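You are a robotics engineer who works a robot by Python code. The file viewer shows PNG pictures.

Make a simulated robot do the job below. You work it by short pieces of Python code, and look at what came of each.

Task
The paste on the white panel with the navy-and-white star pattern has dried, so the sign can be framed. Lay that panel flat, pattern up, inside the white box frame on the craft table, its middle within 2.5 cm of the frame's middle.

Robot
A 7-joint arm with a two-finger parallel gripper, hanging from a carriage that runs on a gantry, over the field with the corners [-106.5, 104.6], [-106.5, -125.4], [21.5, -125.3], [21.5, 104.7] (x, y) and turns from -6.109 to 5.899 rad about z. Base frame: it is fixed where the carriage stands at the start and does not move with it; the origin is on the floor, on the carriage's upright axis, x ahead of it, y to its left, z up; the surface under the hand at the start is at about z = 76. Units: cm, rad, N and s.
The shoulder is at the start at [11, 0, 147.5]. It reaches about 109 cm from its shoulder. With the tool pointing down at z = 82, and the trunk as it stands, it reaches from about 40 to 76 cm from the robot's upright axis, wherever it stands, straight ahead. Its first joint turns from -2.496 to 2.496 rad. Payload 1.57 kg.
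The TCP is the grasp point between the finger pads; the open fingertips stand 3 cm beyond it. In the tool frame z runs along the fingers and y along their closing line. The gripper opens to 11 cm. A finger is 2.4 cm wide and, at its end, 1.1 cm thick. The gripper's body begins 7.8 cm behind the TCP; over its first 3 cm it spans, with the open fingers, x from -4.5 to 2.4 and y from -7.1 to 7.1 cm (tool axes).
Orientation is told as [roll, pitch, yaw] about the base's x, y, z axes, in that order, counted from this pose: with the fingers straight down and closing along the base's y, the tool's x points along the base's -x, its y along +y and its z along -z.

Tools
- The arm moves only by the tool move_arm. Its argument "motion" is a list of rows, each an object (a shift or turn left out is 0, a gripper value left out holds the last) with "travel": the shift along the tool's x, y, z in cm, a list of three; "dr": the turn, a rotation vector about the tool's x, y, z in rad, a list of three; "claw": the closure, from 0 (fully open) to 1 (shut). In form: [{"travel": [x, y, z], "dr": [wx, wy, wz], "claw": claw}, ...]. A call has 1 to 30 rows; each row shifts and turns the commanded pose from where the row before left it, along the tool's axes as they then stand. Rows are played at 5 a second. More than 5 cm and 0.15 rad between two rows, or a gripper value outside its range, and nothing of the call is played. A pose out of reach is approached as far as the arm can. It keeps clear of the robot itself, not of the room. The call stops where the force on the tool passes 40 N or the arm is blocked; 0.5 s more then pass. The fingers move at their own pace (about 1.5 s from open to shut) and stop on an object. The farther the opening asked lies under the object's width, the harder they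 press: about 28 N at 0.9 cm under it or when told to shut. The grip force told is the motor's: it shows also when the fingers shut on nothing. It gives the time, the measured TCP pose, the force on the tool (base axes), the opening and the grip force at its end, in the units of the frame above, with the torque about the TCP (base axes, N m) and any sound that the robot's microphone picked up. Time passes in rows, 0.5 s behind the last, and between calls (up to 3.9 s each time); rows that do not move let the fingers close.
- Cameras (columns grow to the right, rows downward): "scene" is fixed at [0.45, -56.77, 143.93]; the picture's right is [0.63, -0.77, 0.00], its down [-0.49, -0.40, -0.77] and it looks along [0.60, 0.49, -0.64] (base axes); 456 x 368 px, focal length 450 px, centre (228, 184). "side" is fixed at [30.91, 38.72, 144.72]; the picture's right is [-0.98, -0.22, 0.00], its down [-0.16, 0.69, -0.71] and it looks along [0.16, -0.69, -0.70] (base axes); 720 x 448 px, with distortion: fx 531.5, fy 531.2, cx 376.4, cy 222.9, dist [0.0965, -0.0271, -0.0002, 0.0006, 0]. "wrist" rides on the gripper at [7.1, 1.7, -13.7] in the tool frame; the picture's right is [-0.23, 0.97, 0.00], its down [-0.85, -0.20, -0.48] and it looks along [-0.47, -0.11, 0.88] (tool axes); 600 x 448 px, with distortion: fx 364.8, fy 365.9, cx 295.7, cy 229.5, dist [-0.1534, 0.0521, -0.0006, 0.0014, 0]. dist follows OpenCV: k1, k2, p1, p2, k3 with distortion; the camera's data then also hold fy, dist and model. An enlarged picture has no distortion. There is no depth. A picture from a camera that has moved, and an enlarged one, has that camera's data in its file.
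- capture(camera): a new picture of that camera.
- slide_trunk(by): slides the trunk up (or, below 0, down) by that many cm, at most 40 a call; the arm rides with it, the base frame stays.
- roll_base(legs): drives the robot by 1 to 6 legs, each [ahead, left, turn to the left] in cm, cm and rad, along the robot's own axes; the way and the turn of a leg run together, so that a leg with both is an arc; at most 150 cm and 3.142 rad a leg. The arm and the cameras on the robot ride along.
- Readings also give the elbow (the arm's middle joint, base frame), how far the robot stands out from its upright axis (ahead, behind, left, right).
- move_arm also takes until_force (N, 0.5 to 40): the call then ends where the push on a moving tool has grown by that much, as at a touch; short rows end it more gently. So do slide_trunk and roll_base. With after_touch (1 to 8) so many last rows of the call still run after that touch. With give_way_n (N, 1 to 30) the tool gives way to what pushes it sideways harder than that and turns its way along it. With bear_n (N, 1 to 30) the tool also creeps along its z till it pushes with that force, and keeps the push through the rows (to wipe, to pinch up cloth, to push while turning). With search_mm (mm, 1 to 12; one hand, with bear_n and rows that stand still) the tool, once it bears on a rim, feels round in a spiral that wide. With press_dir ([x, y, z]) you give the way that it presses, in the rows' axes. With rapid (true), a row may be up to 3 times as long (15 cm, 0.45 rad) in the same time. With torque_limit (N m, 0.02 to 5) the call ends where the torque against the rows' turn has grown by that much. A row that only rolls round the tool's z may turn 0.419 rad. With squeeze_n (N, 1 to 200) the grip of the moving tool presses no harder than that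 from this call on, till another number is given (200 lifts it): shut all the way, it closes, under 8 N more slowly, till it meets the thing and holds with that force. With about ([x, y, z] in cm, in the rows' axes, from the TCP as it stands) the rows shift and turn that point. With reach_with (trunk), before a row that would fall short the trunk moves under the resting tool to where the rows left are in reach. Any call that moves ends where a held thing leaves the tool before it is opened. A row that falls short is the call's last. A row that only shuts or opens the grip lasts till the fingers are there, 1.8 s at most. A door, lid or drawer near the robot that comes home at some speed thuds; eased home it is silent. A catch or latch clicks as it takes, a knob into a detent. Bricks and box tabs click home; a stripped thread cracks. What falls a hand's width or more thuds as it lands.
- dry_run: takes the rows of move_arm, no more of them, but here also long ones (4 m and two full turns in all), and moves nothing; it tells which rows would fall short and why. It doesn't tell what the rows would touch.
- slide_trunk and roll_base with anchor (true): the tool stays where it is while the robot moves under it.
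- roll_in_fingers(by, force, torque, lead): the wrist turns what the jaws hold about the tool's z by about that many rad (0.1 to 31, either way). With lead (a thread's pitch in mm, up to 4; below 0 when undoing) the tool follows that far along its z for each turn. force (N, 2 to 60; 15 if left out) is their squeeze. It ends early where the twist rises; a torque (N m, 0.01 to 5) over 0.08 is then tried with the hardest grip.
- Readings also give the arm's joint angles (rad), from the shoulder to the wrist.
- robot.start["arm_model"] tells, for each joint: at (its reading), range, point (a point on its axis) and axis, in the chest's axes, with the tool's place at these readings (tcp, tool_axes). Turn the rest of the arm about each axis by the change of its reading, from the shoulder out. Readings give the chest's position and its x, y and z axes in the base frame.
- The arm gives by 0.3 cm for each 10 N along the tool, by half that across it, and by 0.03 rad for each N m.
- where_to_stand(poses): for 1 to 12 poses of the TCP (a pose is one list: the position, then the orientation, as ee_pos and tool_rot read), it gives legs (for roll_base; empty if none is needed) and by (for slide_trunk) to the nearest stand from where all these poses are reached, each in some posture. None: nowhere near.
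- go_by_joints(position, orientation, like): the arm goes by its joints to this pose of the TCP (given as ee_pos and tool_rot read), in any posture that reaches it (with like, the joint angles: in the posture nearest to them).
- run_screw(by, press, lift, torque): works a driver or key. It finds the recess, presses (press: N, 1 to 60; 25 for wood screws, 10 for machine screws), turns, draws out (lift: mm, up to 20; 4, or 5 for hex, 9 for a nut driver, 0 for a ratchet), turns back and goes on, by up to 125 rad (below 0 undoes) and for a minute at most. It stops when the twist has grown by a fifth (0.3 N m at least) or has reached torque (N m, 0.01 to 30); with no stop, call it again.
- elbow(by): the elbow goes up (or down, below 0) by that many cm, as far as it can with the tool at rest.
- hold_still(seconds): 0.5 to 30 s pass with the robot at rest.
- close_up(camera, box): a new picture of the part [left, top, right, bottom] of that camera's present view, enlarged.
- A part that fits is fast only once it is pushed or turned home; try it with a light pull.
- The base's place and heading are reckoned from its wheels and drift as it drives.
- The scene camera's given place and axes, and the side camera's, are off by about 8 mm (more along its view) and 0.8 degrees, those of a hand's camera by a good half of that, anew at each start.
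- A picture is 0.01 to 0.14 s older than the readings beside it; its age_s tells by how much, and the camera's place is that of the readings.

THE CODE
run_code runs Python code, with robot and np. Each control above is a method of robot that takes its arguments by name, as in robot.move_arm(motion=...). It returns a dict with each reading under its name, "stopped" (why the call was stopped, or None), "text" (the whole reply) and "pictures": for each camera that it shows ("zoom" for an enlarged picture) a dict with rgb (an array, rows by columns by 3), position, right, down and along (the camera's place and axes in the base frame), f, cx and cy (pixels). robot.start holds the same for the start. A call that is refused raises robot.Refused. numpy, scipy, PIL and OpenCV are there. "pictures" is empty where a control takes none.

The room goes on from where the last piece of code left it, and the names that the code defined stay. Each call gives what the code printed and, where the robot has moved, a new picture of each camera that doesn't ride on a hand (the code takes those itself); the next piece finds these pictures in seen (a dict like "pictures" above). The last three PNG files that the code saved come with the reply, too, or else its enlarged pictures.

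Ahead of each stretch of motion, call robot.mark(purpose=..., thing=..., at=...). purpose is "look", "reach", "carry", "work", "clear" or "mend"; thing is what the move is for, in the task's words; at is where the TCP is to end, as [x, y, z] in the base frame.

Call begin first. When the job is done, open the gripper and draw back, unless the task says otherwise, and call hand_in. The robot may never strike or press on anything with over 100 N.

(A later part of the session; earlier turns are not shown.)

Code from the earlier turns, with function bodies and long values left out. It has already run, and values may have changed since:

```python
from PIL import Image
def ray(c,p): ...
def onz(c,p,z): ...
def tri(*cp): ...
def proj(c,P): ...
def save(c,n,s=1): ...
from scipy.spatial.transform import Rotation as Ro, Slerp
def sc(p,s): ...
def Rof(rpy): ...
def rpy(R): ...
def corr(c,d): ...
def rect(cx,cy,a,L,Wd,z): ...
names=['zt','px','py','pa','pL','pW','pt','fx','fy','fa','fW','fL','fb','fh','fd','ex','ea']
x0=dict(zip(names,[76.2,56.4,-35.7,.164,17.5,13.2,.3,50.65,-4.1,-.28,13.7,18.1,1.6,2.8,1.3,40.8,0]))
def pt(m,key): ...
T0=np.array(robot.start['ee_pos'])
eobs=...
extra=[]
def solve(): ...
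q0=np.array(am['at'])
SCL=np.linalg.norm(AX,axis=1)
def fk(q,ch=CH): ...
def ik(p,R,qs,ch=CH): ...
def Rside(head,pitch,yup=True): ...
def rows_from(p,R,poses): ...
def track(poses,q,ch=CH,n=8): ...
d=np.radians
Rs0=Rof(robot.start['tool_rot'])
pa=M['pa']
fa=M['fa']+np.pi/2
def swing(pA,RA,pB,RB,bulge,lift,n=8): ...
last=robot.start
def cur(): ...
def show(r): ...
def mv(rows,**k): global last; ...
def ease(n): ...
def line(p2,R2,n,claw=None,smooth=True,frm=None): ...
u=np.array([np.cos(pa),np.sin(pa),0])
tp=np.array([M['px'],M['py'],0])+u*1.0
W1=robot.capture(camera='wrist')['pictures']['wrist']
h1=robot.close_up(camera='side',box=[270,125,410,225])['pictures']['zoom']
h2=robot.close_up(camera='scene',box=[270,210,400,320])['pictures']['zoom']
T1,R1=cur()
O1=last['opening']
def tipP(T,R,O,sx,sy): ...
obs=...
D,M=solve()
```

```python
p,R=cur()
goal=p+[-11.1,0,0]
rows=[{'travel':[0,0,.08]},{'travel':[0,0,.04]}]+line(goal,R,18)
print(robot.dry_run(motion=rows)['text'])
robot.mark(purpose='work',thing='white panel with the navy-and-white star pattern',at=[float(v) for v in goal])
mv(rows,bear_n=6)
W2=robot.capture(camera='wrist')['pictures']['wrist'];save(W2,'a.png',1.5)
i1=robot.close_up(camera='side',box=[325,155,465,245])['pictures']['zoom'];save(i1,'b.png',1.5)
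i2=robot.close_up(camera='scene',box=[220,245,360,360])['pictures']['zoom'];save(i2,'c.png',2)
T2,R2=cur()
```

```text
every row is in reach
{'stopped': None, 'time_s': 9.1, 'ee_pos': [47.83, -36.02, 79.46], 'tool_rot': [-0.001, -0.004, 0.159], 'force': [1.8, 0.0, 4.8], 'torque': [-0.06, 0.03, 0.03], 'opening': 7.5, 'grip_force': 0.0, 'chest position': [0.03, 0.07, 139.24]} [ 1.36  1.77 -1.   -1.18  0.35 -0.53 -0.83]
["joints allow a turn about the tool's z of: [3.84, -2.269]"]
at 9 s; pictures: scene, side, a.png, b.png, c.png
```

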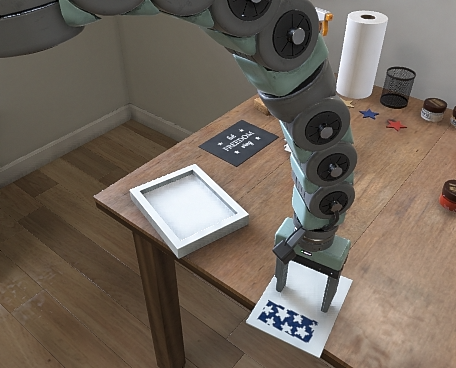

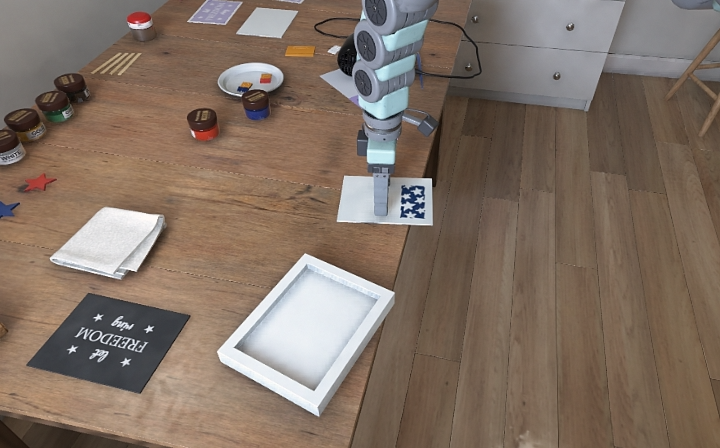

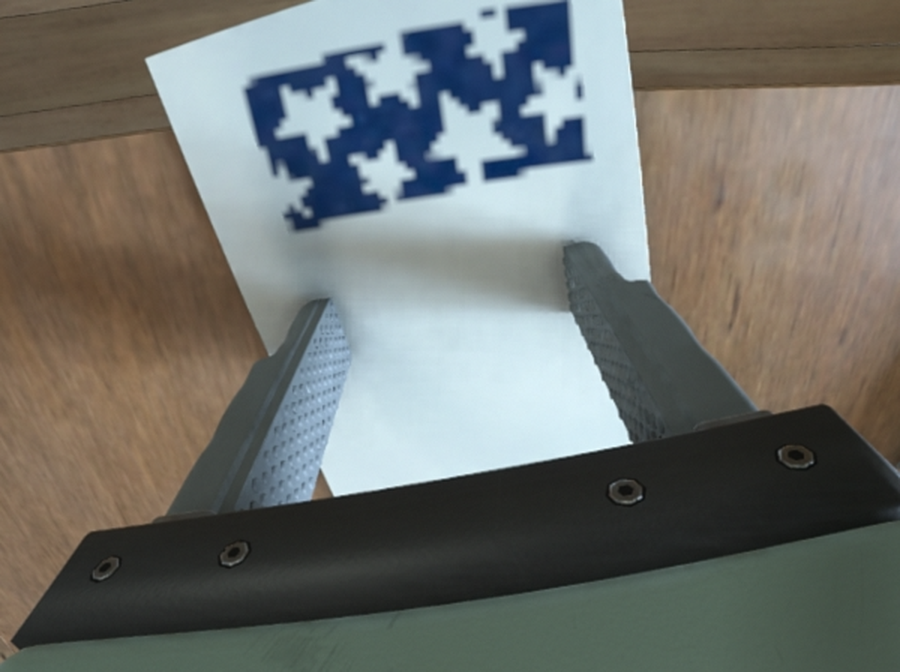

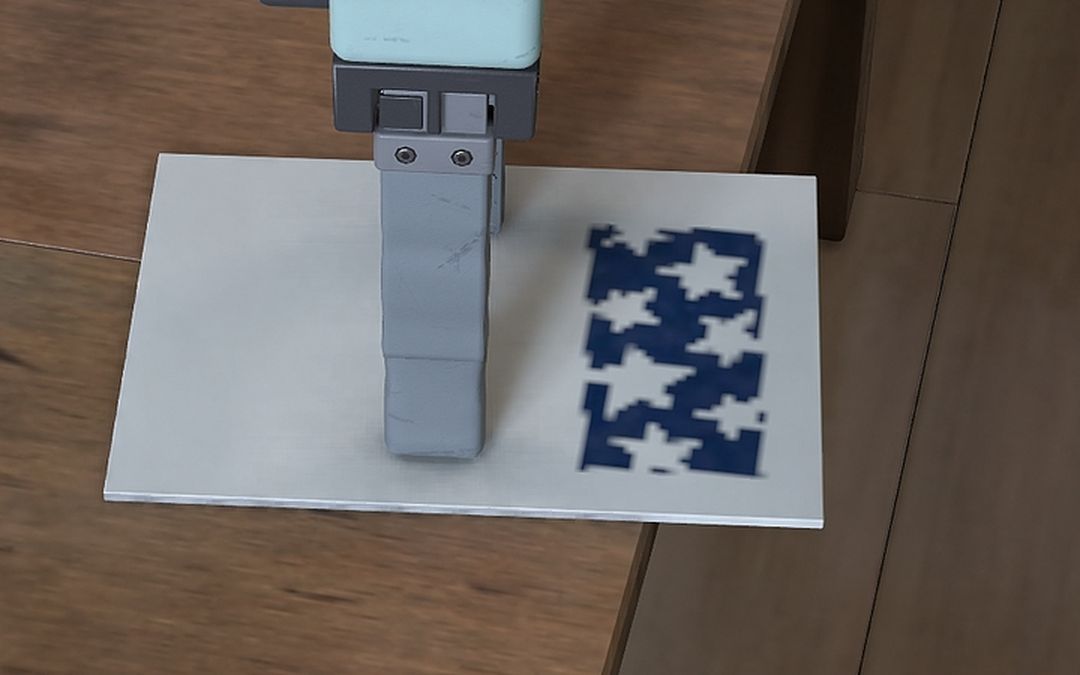

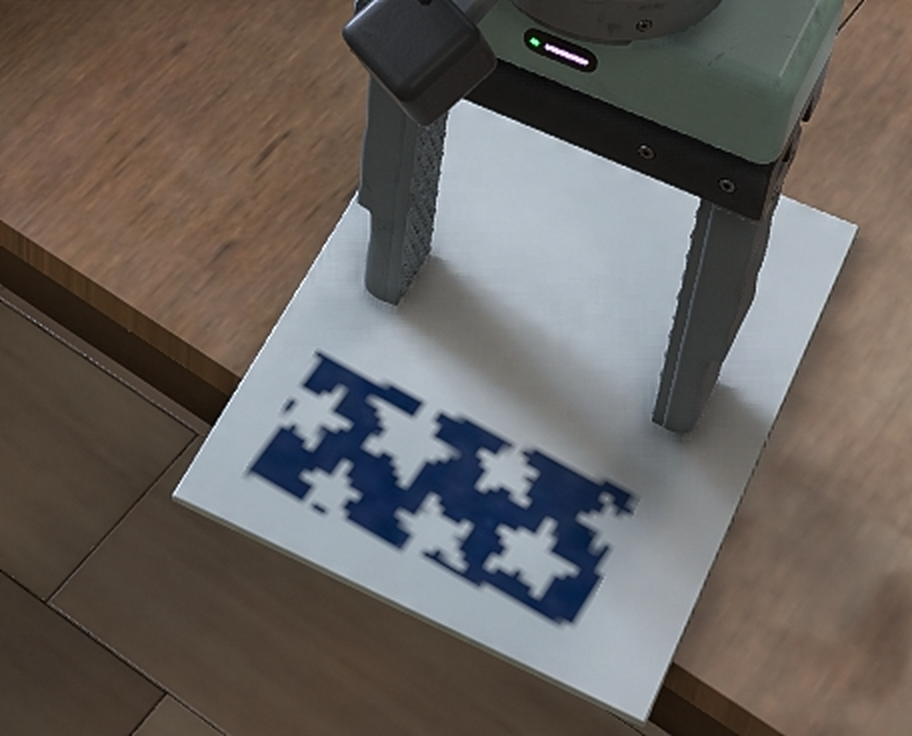

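```python
names+=['qx','qy','qa'];x0.update(qx=46.7,qy=-36.2,qa=.16)
pt0=pt
def pt(m,key):
    k,i=key
    if k=='Q': return rect(m['qx'],m['qy'],m['qa'],m['pL'],m['pW'],m['zt']+m['pt'])[i]
    if k=='Qb': return rect(m['qx'],m['qy'],m['qa'],m['pL'],m['pW'],m['zt'])[i]
    return pt0(m,key)
obs+=[('side',i1,('Q',i),sc(p_,1.5),.04) for i,p_ in enumerate([(159,153),(816,176),(824,520),(104,492)])]
obs+=[('side',i1,('Qb',2),sc((823.5,528),1.5),.04),('side',i1,('Qb',3),sc((104.5,500),1.5),.04)]
obs+=[('scene',i2,('Q',0),sc((858,226),2),.05),('scene',i2,('Q',1),sc((647,720),2),.05),('scene',i2,('Q',2),sc((172,495),2),.05),('wrist',W2,('Q',1),sc((145,59),1.5),.12)]
eobs+=[('wrist',W2,sc(p_,1.5)) for p_ in ((5,152),(160,132),(650,89),(890,85))]+[('scene',i2,sc(p_,2)) for p_ in ((2,221),(238,374),(676,662))]+[('side',i1,sc(p_,1.5)) for p_ in ((739,172),(642,524),(602,673))]
extra.append(lambda D,m:(m['zt']+m['pt']-76.3)/.1)
D,M=solve()
hd=M['qa'];u=np.array([np.cos(hd),np.sin(hd),0]);c=np.array([M['qx'],M['qy'],M['zt']+M['pt']/2])
e=c-u*M['pL']/2;print('near edge mid',e,'overhang',M['ex']-e[0])
def gpts(O):
    P=[(sx*1.2,sy*(O/2+t),z) for sx in(-1,1) for sy in(-1,1) for t,z in((0,3),(1.1,3),(1.6,-.5),(1.6,-7.8))]
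    P+=[(x,sy*7.1,z) for x in(-4.5,2.4) for sy in(-1,1) for z in(-7.8,-14)]+[(x,y,z) for x in (5,10) for y in(-.5,4) for z in(-12,-17)]+[(x,y,z) for x in(-5.5,5.5) for y in(-5.5,5.5) for z in(-16,-26)]
    return np.array(P)
p,R=cur()
def swing2(bulge,dz,n=22):
    pre=e-u*4.6+[0,0,dz+.1];sl=Slerp([0,1],Ro.from_matrix([R,Rside(hd,0)]))
    out=[(p+[0,0,.5],R,None)]
    p1=p+[0,0,.5]
    for t,s in zip(np.linspace(0,1,n+1)[1:],ease(n)):
        Rr=Ro.from_rotvec([bulge*np.sin(np.pi*s),0,0]).as_matrix()@sl(s).as_matrix()
        pp=p1+(pre-p1)*s;pp[2]=p1[2]+(pre[2]-p1[2])*(1-(1-t)**4)
        out.append((pp,Rr,.62 if t>.3 else None))
    return out
for dz in (6,7,8):
  for b in (.25,.3,.35,.4):
    P=swing2(b,dz,25);rows=rows_from(p,R,P+[(P[-1][0]+u*3.6,P[-1][1])])
    print(dz,b,round(max(np.linalg.norm(r['dr']) for r in rows),3),np.array([ (a+gpts(7.5)@B.T)[:,2].min() for a,B,_ in P])[::3],robot.dry_run(motion=rows)['text'][:140])
```

```text
chi2 40.26655648521709 163 max 1.6728770867981784 34
side [-0.16  0.08 -0.26] [ 0.29 -0.53 -0.15]
scene [0.09 0.48 0.67] [0.23 0.38 0.08]
wrist [-0.28 -0.28  0.3 ] [ 0.35 -0.23 -0.19]
{'zt': (75.985, 0.067), 'px': (57.447, 0.049), 'py': (-36.095, 0.041), 'pa': (0.163, 0.003), 'pL': (17.729, 0.047), 'pW': (13.23, 0.039), 'pt': (0.264, 0.031), 'fx': (51.635, 0.102), 'fy': (-4.362, 0.097), 'fa': (-0.282, 0.003), 'fW': (13.891, 0.048), 'fL': (18.24, 0.061), 'fb': (1.6, 0.019), 'fh': (2.77, 0.04), 'fd': (1.29, 0.057), 'ex': (41.573, 0.063), 'ea': (0.0, 0.004), 'qx': (47.119, 0.052), 'qy': (-36.233, 0.054), 'qa': (0.172, 0.003)}
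near edge mid [ 38.39 -37.75  76.12] overhang 3.1866357465931756
6 0.25 0.135 [76.95 77.43 77.02 76.44 76.24 76.44 76.65 75.64 75.15] every row is in reach
6 0.3 0.138 [76.95 77.4  76.94 76.36 76.23 76.48 76.6  75.64 75.15] every row is in reach
6 0.35 0.142 [76.95 77.37 76.86 76.29 76.24 76.55 76.55 75.64 75.15] every row is in reach
6 0.4 0.146 [76.95 77.34 76.78 76.23 76.26 76.62 76.46 75.62 75.15] would fall short: row 14, 15 (row 14: the arm can't take that pose from this posture; short by 0.7 cm and 0.105 rad; another posture of the 
7 0.25 0.135 [76.95 77.83 77.69 77.27 77.17 77.41 77.64 76.64 76.15] every row is in reach
7 0.3 0.138 [76.95 77.8  77.6  77.19 77.16 77.46 77.59 76.64 76.15] every row is in reach
7 0.35 0.142 [76.95 77.77 77.53 77.12 77.17 77.52 77.55 76.64 76.15] every row is in reach
7 0.4 0.146 [76.95 77.74 77.45 77.06 77.19 77.59 77.46 76.62 76.15] would fall short: row 15 (row 15: the arm can't take that pose from this posture; short by 0.8 cm and 0.122 rad; another posture of the arm 
8 0.25 0.135 [76.95 78.23 78.35 78.1  78.09 78.38 78.64 77.64 77.15] every row is in reach
8 0.3 0.138 [76.95 78.2  78.27 78.02 78.09 78.43 78.59 77.64 77.15] every row is in reach
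8 0.35 0.142 [76.95 78.17 78.19 77.95 78.09 78.49 78.54 77.64 77.15] every row is in reach
8 0.4 0.146 [76.95 78.14 78.12 77.89 78.11 78.57 78.45 77.62 77.15] every row is in reach
at 9 s; pictures: scene, side
```

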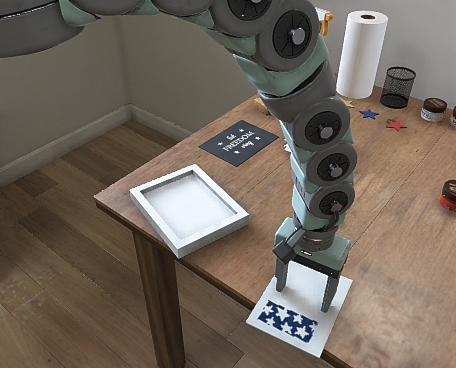

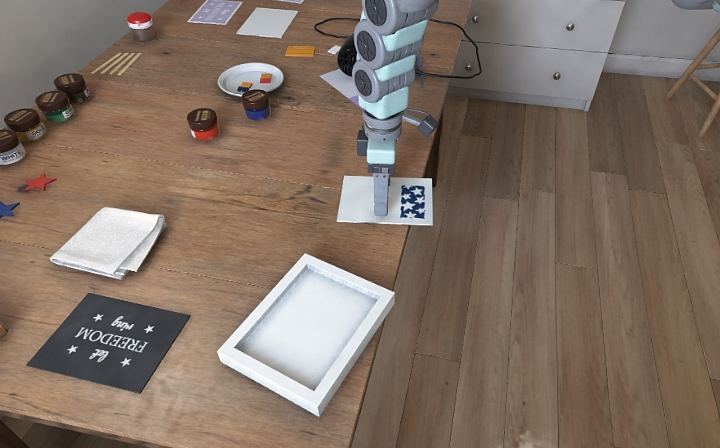

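```python
P=swing2(.3,8,24)
P=[(a+[0,0,.3],B,cl) for a,B,cl in P]
rows=rows_from(p,R,P)
t=robot.dry_run(motion=rows)['text'];print(t,max(np.linalg.norm(r['dr']) for r in rows))
assert t.startswith('every')
pre=e-u*4.6
robot.mark(purpose='reach',thing='white panel with the navy-and-white star pattern',at=[float(v) for v in e-u*1.1+[0,0,.1]])
mv(rows)
pp,RR=cur();print(pp-pre,Ro.from_matrix(RR@Rside(hd,0).T).as_rotvec())
if last['stopped'] is None and np.linalg.norm((pp-pre)[:2])<1.0:
    last=robot.slide_trunk(by=float(76.22-pp[2]));show(last)
W3=robot.capture(camera='wrist')['pictures']['wrist'];save(W3,'a.png',1.5)
j1=robot.close_up(camera='side',box=[325,140,525,265])['pictures']['zoom'];save(j1,'b.png',1.5)
j2=robot.close_up(camera='scene',box=[210,247,360,368])['pictures']['zoom'];save(j2,'c.png',2)
T3,R3=cur();O3=last['opening'];print(T3,R3)
```

```text
every row is in reach 0.1435077001462442
{'stopped': None, 'time_s': 14.5, 'ee_pos': [33.65, -38.5, 84.16], 'tool_rot': [1.569, 0.003, -1.396], 'force': [-0.7, 0.2, -0.1], 'torque': [0.0, 0.0, -0.01], 'opening': 4.19, 'grip_force': 0.0, 'chest position': [0.0, 0.09, 139.23]} [ 2.11  0.98 -0.31 -0.53  1.09 -1.64 -1.07]
["joints allow a turn about the tool's z of: [4.189, -2.443]"]
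[-0.2   0.04  8.04] [0. 0. 0.]
{'stopped': None, 'time_s': 16.0, 'ee_pos': [33.46, -38.44, 76.26], 'tool_rot': [1.571, 0.003, -1.396], 'force': [-0.3, -0.2, 0.5], 'torque': [-0.03, -0.06, 0.02], 'opening': 4.19, 'grip_force': 0.1, 'chest position': [-0.07, -0.07, 131.23]} [ 2.1   0.99 -0.31 -0.54  1.1  -1.64 -1.07]
[ 33.46 -38.44  76.26] [[-0.17  0.    0.98]
 [ 0.98 -0.    0.17]
 [ 0.    1.    0.  ]]
at 16 s; pictures: scene, side, a.png, b.png, c.png
```

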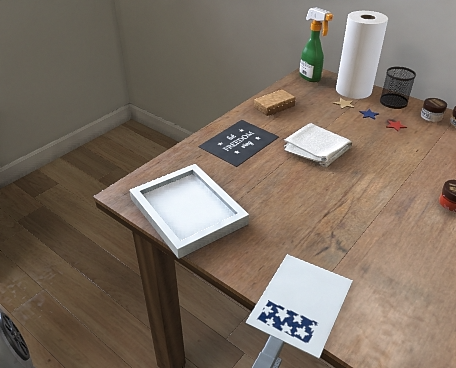

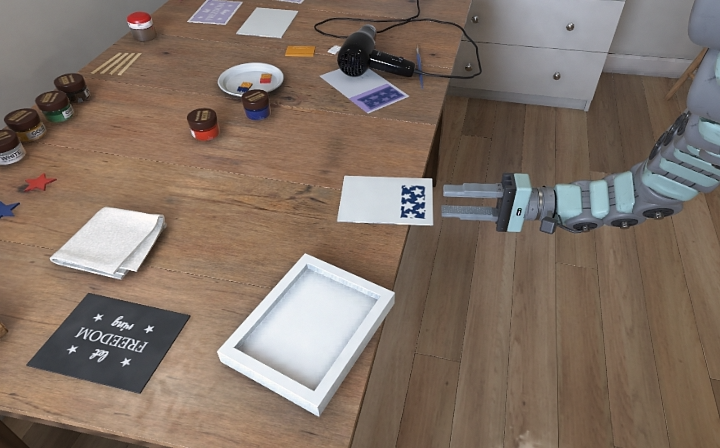

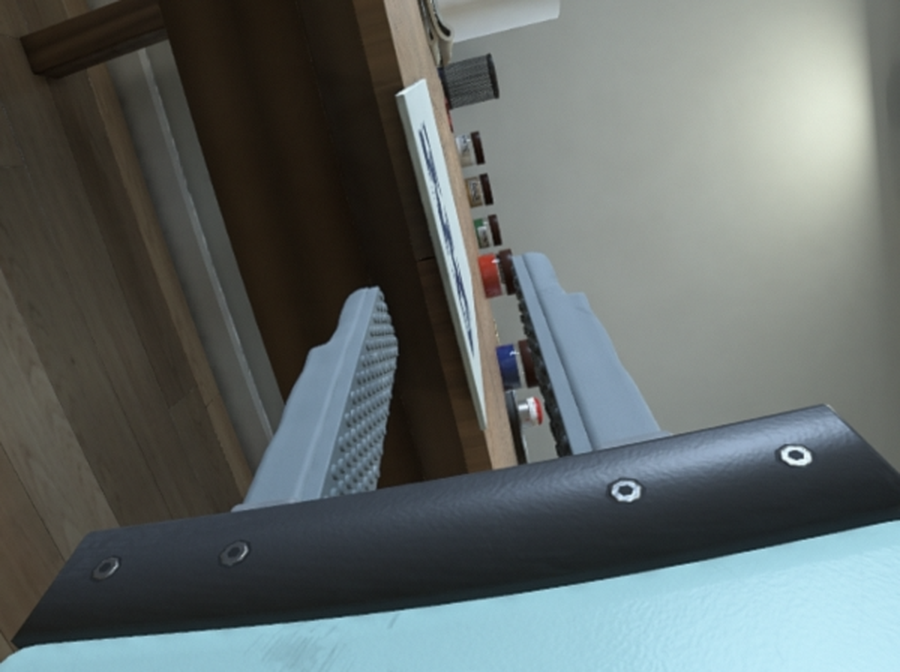

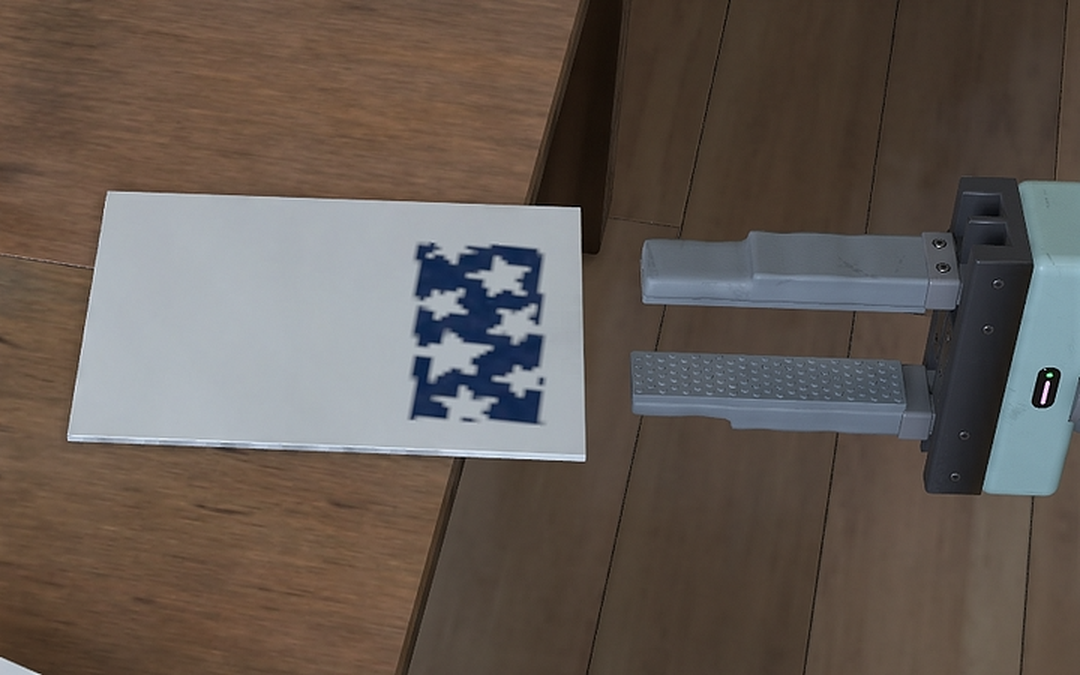

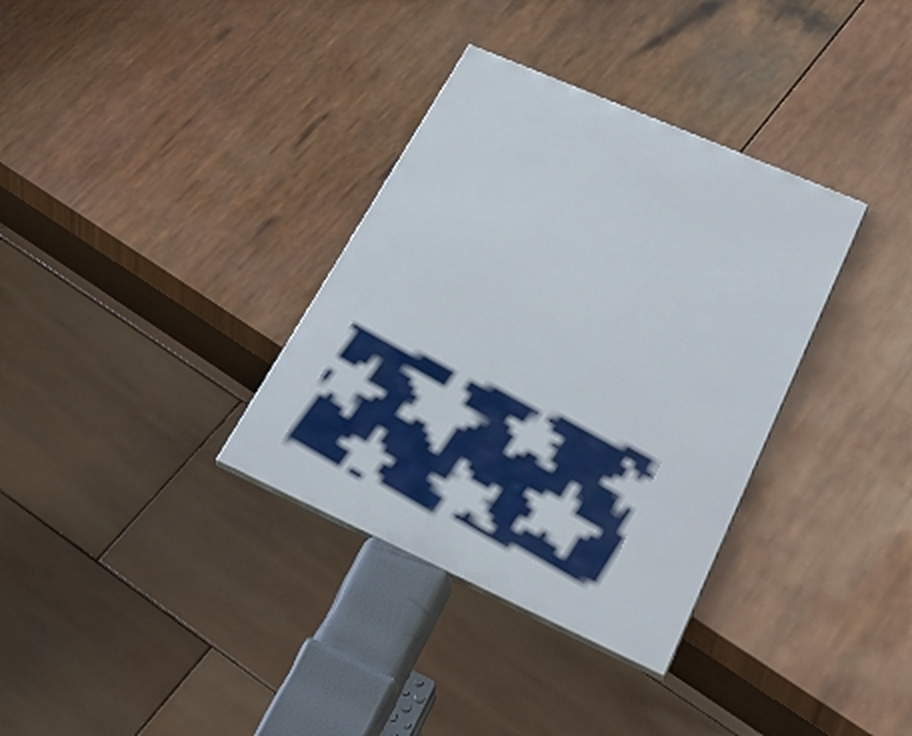

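```python
from PIL import ImageDraw
def overlay(cam,c,polys,name,s=1.5,pts=()):
    cc=corr(c,D[cam]);im=Image.fromarray(c['rgb']);im=im.resize((int(im.width*s),int(im.height*s)),Image.LANCZOS);dr=ImageDraw.Draw(im)
    for P,col in polys:
        q=[tuple((proj(cc,x)+.5)*s-.5) for x in P]
        for x,y in q: dr.ellipse([x-4,y-4,x+4,y+4],outline=col)
    im.save(name)
k1=robot.close_up(camera='wrist',box=[220,30,340,120])['pictures']['zoom']
k2=robot.close_up(camera='wrist',box=[220,155,420,305])['pictures']['zoom']
Q=[pt(M,('Q',i)) for i in range(4)]+[pt(M,('Qb',i)) for i in (1,2)]
TP=[np.array(tipP(T3,R3,O3,a,b)[1]) for a in(-1,1) for b in(-1,1)]
overlay('wrist',k1,[(Q,'red')],'a.png');overlay('wrist',k2,[(Q,'red'),(TP,'yellow')],'b.png');overlay('side',j1,[(Q,'red'),(TP,'yellow')],'c.png')
print(R3.T@(e-T3))
```

```text
[-0.18 -0.14  4.97]
at 16 s; pictures: a.png, b.png, c.png
```

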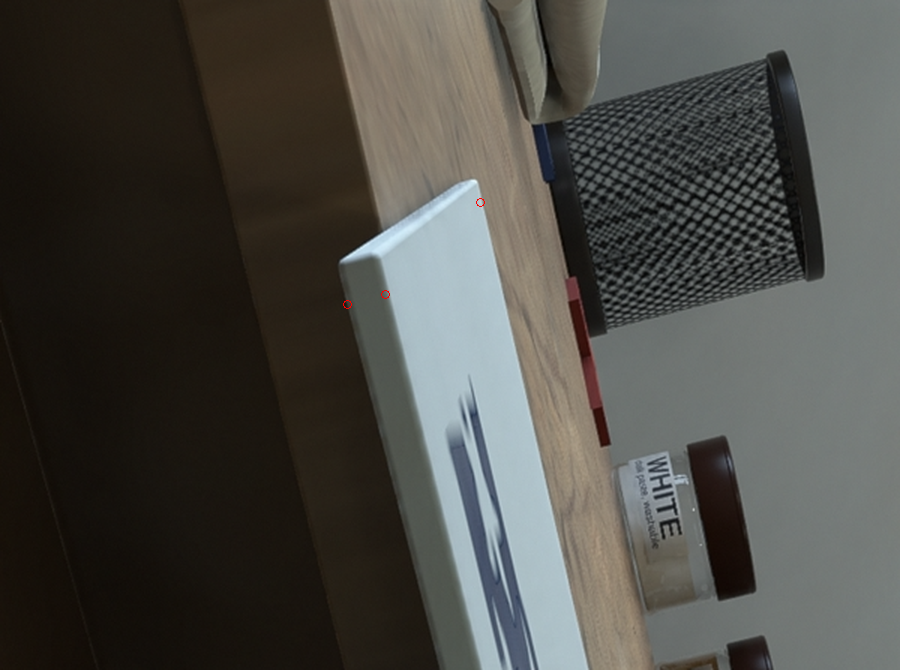

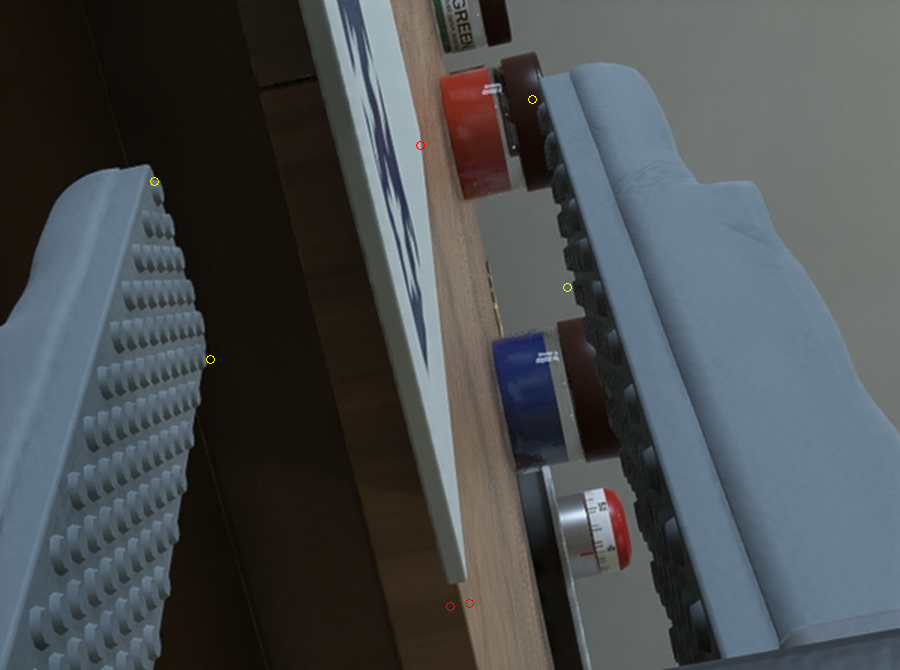

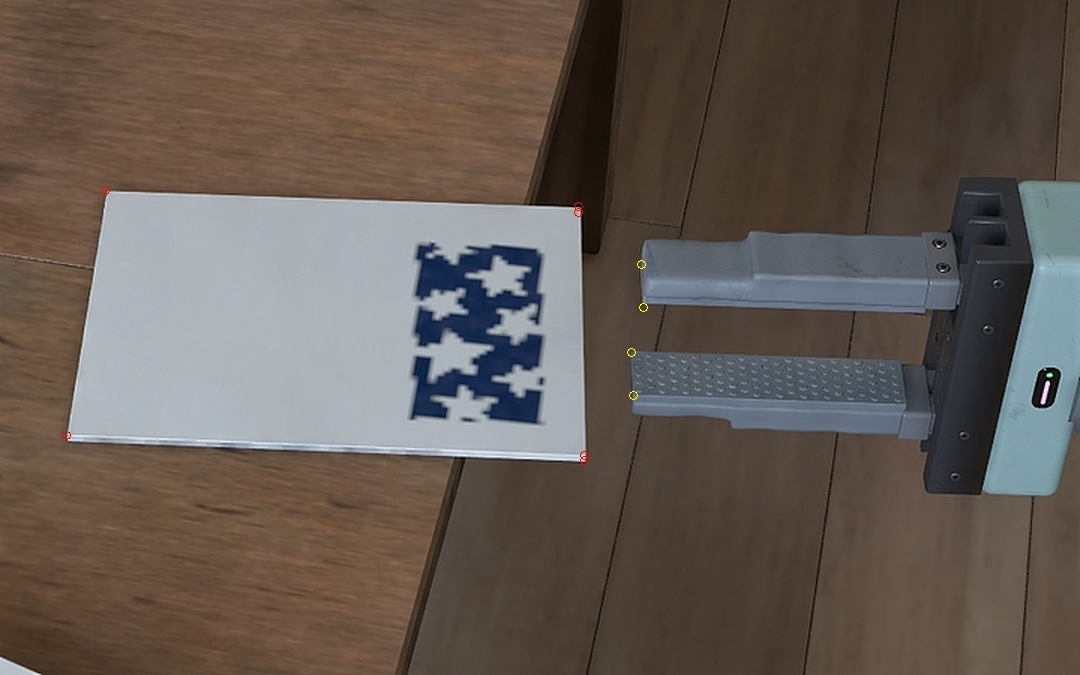

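```python
p,R=cur()
goal=p+R@np.array([-.1,-.05,3.85])
rows=line(goal,R,7,claw=.84)+[{'claw':1.0}]
t=robot.dry_run(motion=rows)['text'];print(t);assert t.startswith('every')
robot.mark(purpose='reach',thing='white panel with the navy-and-white star pattern',at=[float(v) for v in goal])
mv(rows)
W4=robot.capture(camera='wrist')['pictures']['wrist'];save(W4,'a.png',1.5)
l1=robot.close_up(camera='side',box=[325,140,525,265])['pictures']['zoom']
T4,R4=cur();O4=last['opening']
TP=[np.array(tipP(T4,R4,O4,a,b)[1]) for a in(-1,1) for b in(-1,1)]
overlay('side',l1,[(Q,'red'),(TP,'yellow')],'b.png')
print(R4.T@(e-T4))
```

```text
every row is in reach
{'stopped': None, 'time_s': 18.5, 'ee_pos': [37.36, -37.79, 76.2], 'tool_rot': [1.571, 0.003, -1.396], 'force': [-0.2, 1.0, 0.6], 'torque': [-0.04, 0.0, -0.04], 'opening': 0.21, 'grip_force': 27.8, 'chest position': [-0.08, -0.07, 131.23]} [ 2.1   0.97 -0.38 -0.56  1.13 -1.55 -1.08]
["joints allow a turn about the tool's z of: [4.189, -2.269]"]
[-0.14 -0.08  1.02]
at 19 s; pictures: scene, side, a.png, b.png
```

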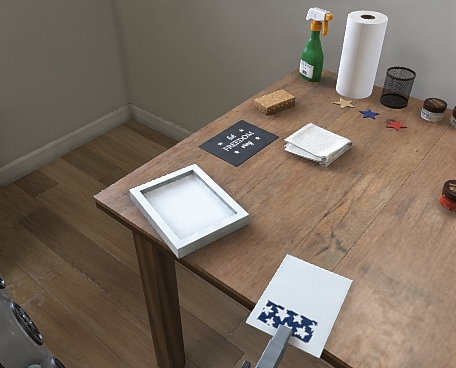

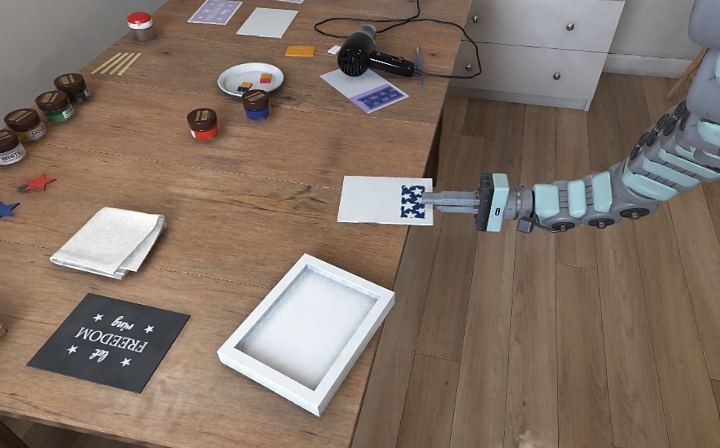

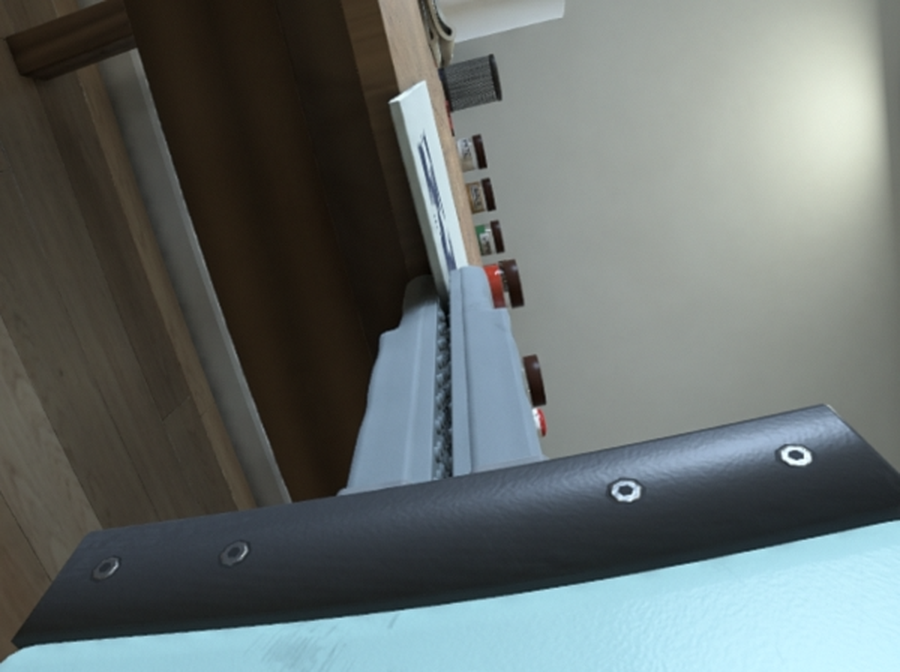

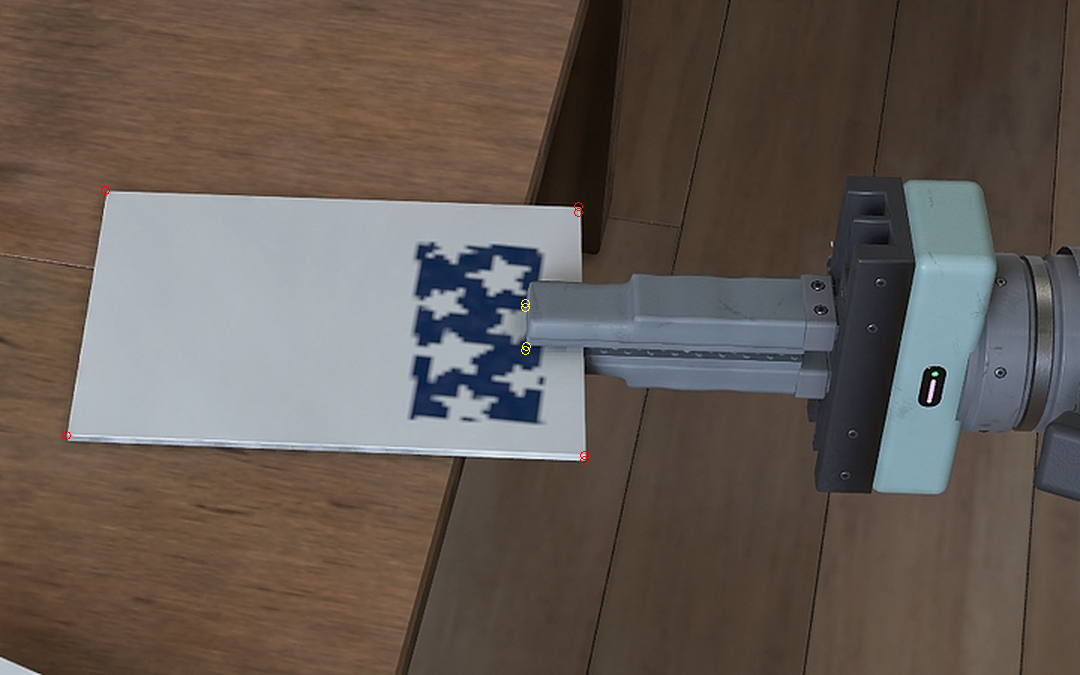

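```python
fa=M['fa']+np.pi/2
S=np.array([np.cos(fa),np.sin(fa),0]);Lf=np.array([-np.sin(fa),np.cos(fa),0]);Zv=np.array([0,0,1.])
FC=np.array([M['fx'],M['fy'],0]);zr=M['zt']+M['fh'];zf=zr-M['fd'];PL=M['pL']
def fw(s,l,z): return FC+S*s+Lf*l+Zv*z
def tof(P): P=np.array(P)-FC;return np.array([P@S,P@Lf,P@Zv]).T
far_t=np.array([-.1,-.13,.98+PL])
def hold_pose(s,z,t,l=0):
    R=Rside(fa,t);return fw(s,l,z)-R@far_t,R
def rest_pose(sfar,t,th,depth,O,l=0):
    # panel tilted t on its far edge, near edge on the lower pad, 'depth' from the tip
    R=Rside(fa,th);E=fw(sfar-PL*np.cos(t),l,zf+PL*np.sin(t))
    return E-R@np.array([-.1,-O/2,3-depth]),R
p,R=cur()
H=hold_pose(8.0,zr+1.2,d(25))
fin=[hold_pose(8.85,zf,d(25)),rest_pose(8.85,d(19),d(36),2,2.2),rest_pose(8.85,d(13),d(46),2,2.8),rest_pose(8.85,d(9.5),d(46),.3,2.8),rest_pose(8.85,d(9.5),d(46),-5,2.8)]
for dz in (10,12,14,16):
    p1=p+[0,0,dz];sl=Slerp([0,1],Ro.from_matrix([R,H[1]]))
    P=[(p1+(H[0]-p1)*s,sl(s).as_matrix()) for s in ease(16)]
    pan=np.array([[x,0,z] for x in(-6.7,6.7) for z in(1,18.7)])
    print(dz,robot.dry_run(motion=rows_from(p,R,[(a-[0,0,dz],b) for a,b in P+fin]))['text'][:150])
    print('  body',np.array([(a+gpts(.2)@B.T)[:,2].min() for a,B in P+fin])[::2],'panel',np.array([(a+pan@B.T)[:,2].min() for a,B in P])[::3])
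    if dz in(12,14): track([H]+fin,np.array(last['joint angles']),np.array(last['chest position'])+[0,0,dz])
```

```text
10 every row is in reach
  body [79.15 79.51 80.2  81.16 82.27 83.37 84.26 84.77 82.35 80.15 84.13] panel [86.14 85.09 83.29 81.51 80.41 80.08]
12 every row is in reach
  body [81.13 81.33 81.74 82.34 83.08 83.83 84.44 84.79 82.35 80.15 84.13] panel [88.12 86.78 84.47 82.15 80.6  80.08]
[ 49.06 -12.88  87.98] err 0.00 [ 1.42  1.02 -0.59 -0.54  0.64 -1.33 -0.93] elb [ 31.05 -36.44 116.92] wr [ 43.18 -33.16  97.83]
[ 49.3  -12.07  85.49] err 0.00 [ 1.37  0.96 -0.52 -0.46  0.63 -1.35 -0.94] elb [ 31.38 -35.24 114.55] wr [ 43.42 -32.35  95.34]
[ 49.29 -12.09  84.71] err 0.00 [ 1.4   1.04 -0.65 -0.6   0.57 -1.09 -0.88] elb [ 33.03 -35.23 117.8 ] wr [ 44.04 -30.19  98.41]
[ 49.28 -12.13  83.14] err 0.00 [ 1.37  1.08 -0.72 -0.69  0.51 -0.89 -0.79] elb [ 35.27 -34.11 119.67] wr [ 44.78 -27.67  99.91]
[ 48.89 -13.46  83.31] err 0.00 [ 1.39  1.09 -0.71 -0.68  0.5  -0.92 -0.79] elb [ 34.66 -34.79 119.93] wr [ 44.39 -29.01 100.07]
[ 47.87 -17.    87.12] err 0.00 [ 1.47  1.21 -0.77 -0.73  0.54 -0.99 -0.8 ] elb [ 33.16 -36.82 123.88] wr [ 43.36 -32.54 103.88]
14 every row is in reach
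  body [83.11 83.14 83.27 83.53 83.9  84.29 84.63 84.82 82.35 80.15 84.13] panel [90.1  88.47 85.66 82.78 80.78 80.08]
[ 49.06 -12.88  87.98] err 0.00 [ 1.39  0.98 -0.53 -0.47  0.62 -1.36 -0.94] elb [ 31.07 -35.73 117.04] wr [ 43.18 -33.16  97.83]
[ 49.3  -12.07  85.49] err 0.00 [ 1.33  0.91 -0.46 -0.38  0.62 -1.39 -0.95] elb [ 31.4  -34.32 114.68] wr [ 43.42 -32.35  95.34]
[ 49.29 -12.09  84.71] err 0.00 [ 1.36  0.99 -0.59 -0.54  0.55 -1.12 -0.89] elb [ 33.02 -34.65 117.93] wr [ 44.04 -30.19  98.41]
[ 49.28 -12.13  83.14] err 0.00 [ 1.34  1.04 -0.65 -0.63  0.48 -0.91 -0.8 ] elb [ 35.22 -33.71 119.77] wr [ 44.78 -27.67  99.91]
[ 48.89 -13.46  83.31] err 0.00 [ 1.35  1.05 -0.64 -0.62  0.47 -0.94 -0.81] elb [ 34.64 -34.39 120.03] wr [ 44.39 -29.01 100.07]
[ 47.87 -17.    87.12] err 0.00 [ 1.43  1.16 -0.71 -0.69  0.51 -0.99 -0.81] elb [ 33.22 -36.69 123.94] wr [ 43.36 -32.54 103.88]
16 every row is in reach
  body [85.08 84.96 84.81 84.72 84.71 84.76 84.81 84.84 82.35 80.15 84.13] panel [92.07 90.15 86.85 83.41 80.97 80.08]
at 19 s; pictures: scene, side
```

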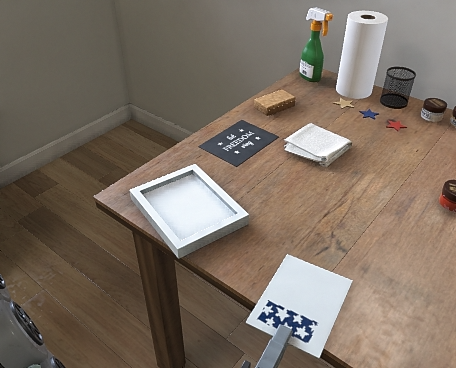

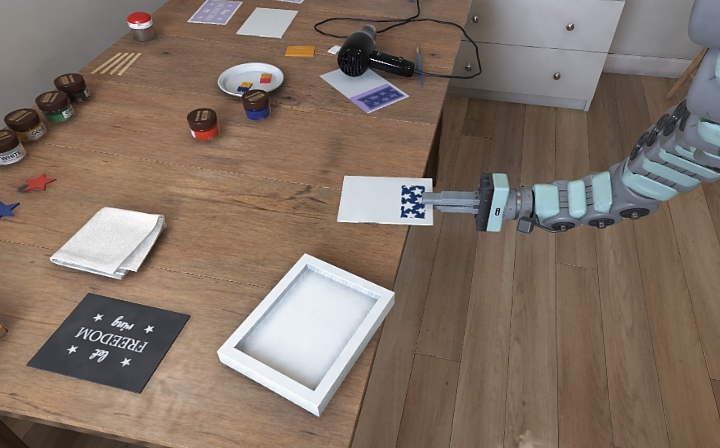

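```python
robot.mark(purpose='carry',thing='white panel with the navy-and-white star pattern',at=[float(v) for v in fin[0][0]])
m0=robot.close_up(camera='wrist',box=[220,30,340,120])['pictures']['zoom']
last=robot.slide_trunk(by=12);show(last)
m1=robot.close_up(camera='wrist',box=[220,30,340,120])['pictures']['zoom']
save(np.hstack([m0['rgb'],m1['rgb']]),'a.png')
```

```text
{'stopped': None, 'time_s': 20.6, 'ee_pos': [37.33, -37.87, 88.08], 'tool_rot': [1.567, 0.005, -1.396], 'force': [0.2, 0.3, 0.2], 'torque': [-0.03, 0.06, -0.01], 'opening': 0.21, 'grip_force': 28.0, 'chest position': [0.02, 0.08, 143.3]} [ 2.1   0.96 -0.38 -0.55  1.13 -1.55 -1.08]
at 21 s; pictures: scene, side, a.png
```

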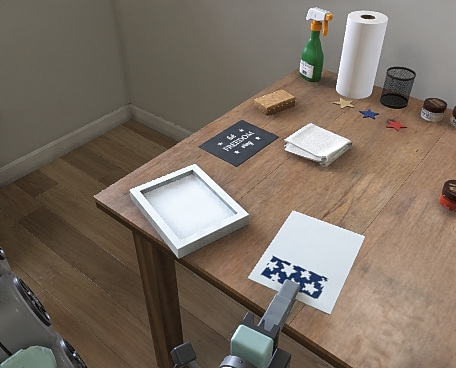

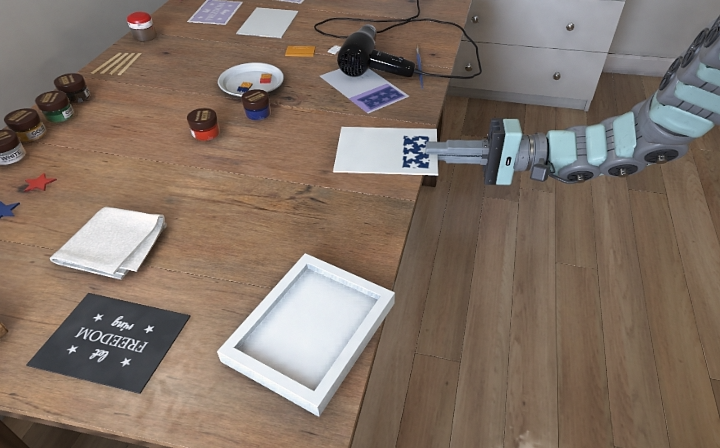

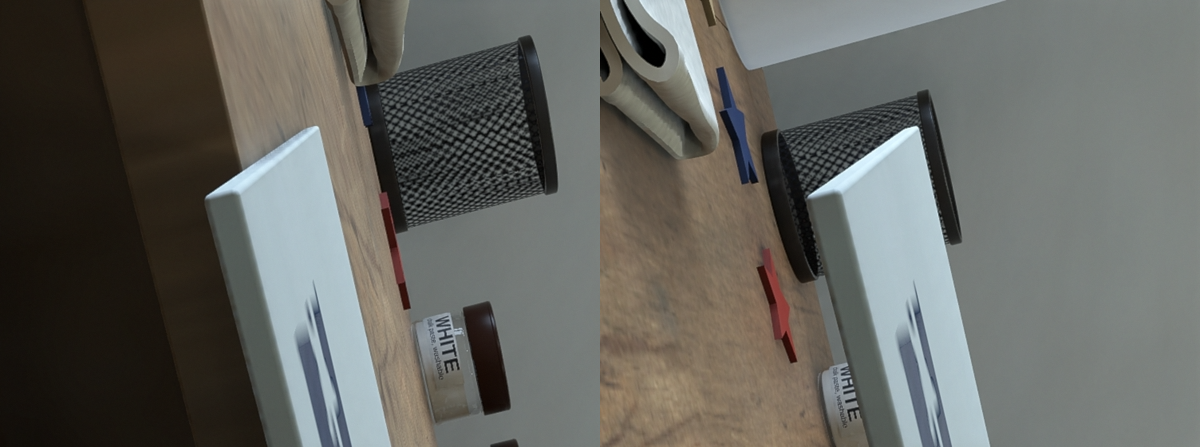

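```python
rows=line(H[0],H[1],18)
t=robot.dry_run(motion=rows+rows_from(H[0],H[1],fin))['text'];print(t);assert t.startswith('every')
robot.mark(purpose='carry',thing='white panel with the navy-and-white star pattern',at=[float(v) for v in fin[0][0]])
mv(rows)
T5,R5=cur();print(T5-H[0],np.degrees(Ro.from_matrix(R5@H[1].T).as_rotvec()))
W5=robot.capture(camera='wrist')['pictures']['wrist']
n1=robot.close_up(camera='side',box=[190,205,450,425])['pictures']['zoom']
n2=robot.close_up(camera='scene',box=[115,150,265,270])['pictures']['zoom']
def held(T,R): return [T+R@np.array([-.1+x*M['pW']/2,.13,z]) for x,z in((-1,.98+PL),(-1,.98),(1,.98),(1,.98+PL))]
FI=[pt(M,('Fi',i)) for i in range(4)];FO=[pt(M,('Fo',i)) for i in range(4)]
overlay('wrist',W5,[(held(T5,R5),'red'),(FI+FO,'yellow')],'a.png',2)
overlay('side',n1,[(held(T5,R5),'red'),(FI+FO,'yellow')],'b.png',2)
overlay('scene',n2,[(held(T5,R5),'red'),(FI+FO,'yellow')],'c.png',2.5)
```

```text
every row is in reach
{'stopped': None, 'time_s': 24.6, 'ee_pos': [48.98, -12.72, 88.05], 'tool_rot': [1.128, -0.001, -0.285], 'force': [0.5, 0.0, -0.6], 'torque': [-0.06, -0.03, 0.03], 'opening': 0.21, 'grip_force': 27.9, 'chest position': [0.03, 0.08, 143.3]} [ 1.62  1.27 -0.83 -0.75  0.76 -1.35 -0.93]
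["joints allow a turn about the tool's z of: [4.189, -2.269]"]
[-0.08  0.16  0.07] [-0.37  0.05 -0.15]
at 25 s; pictures: scene, side, a.png, b.png, c.png
```

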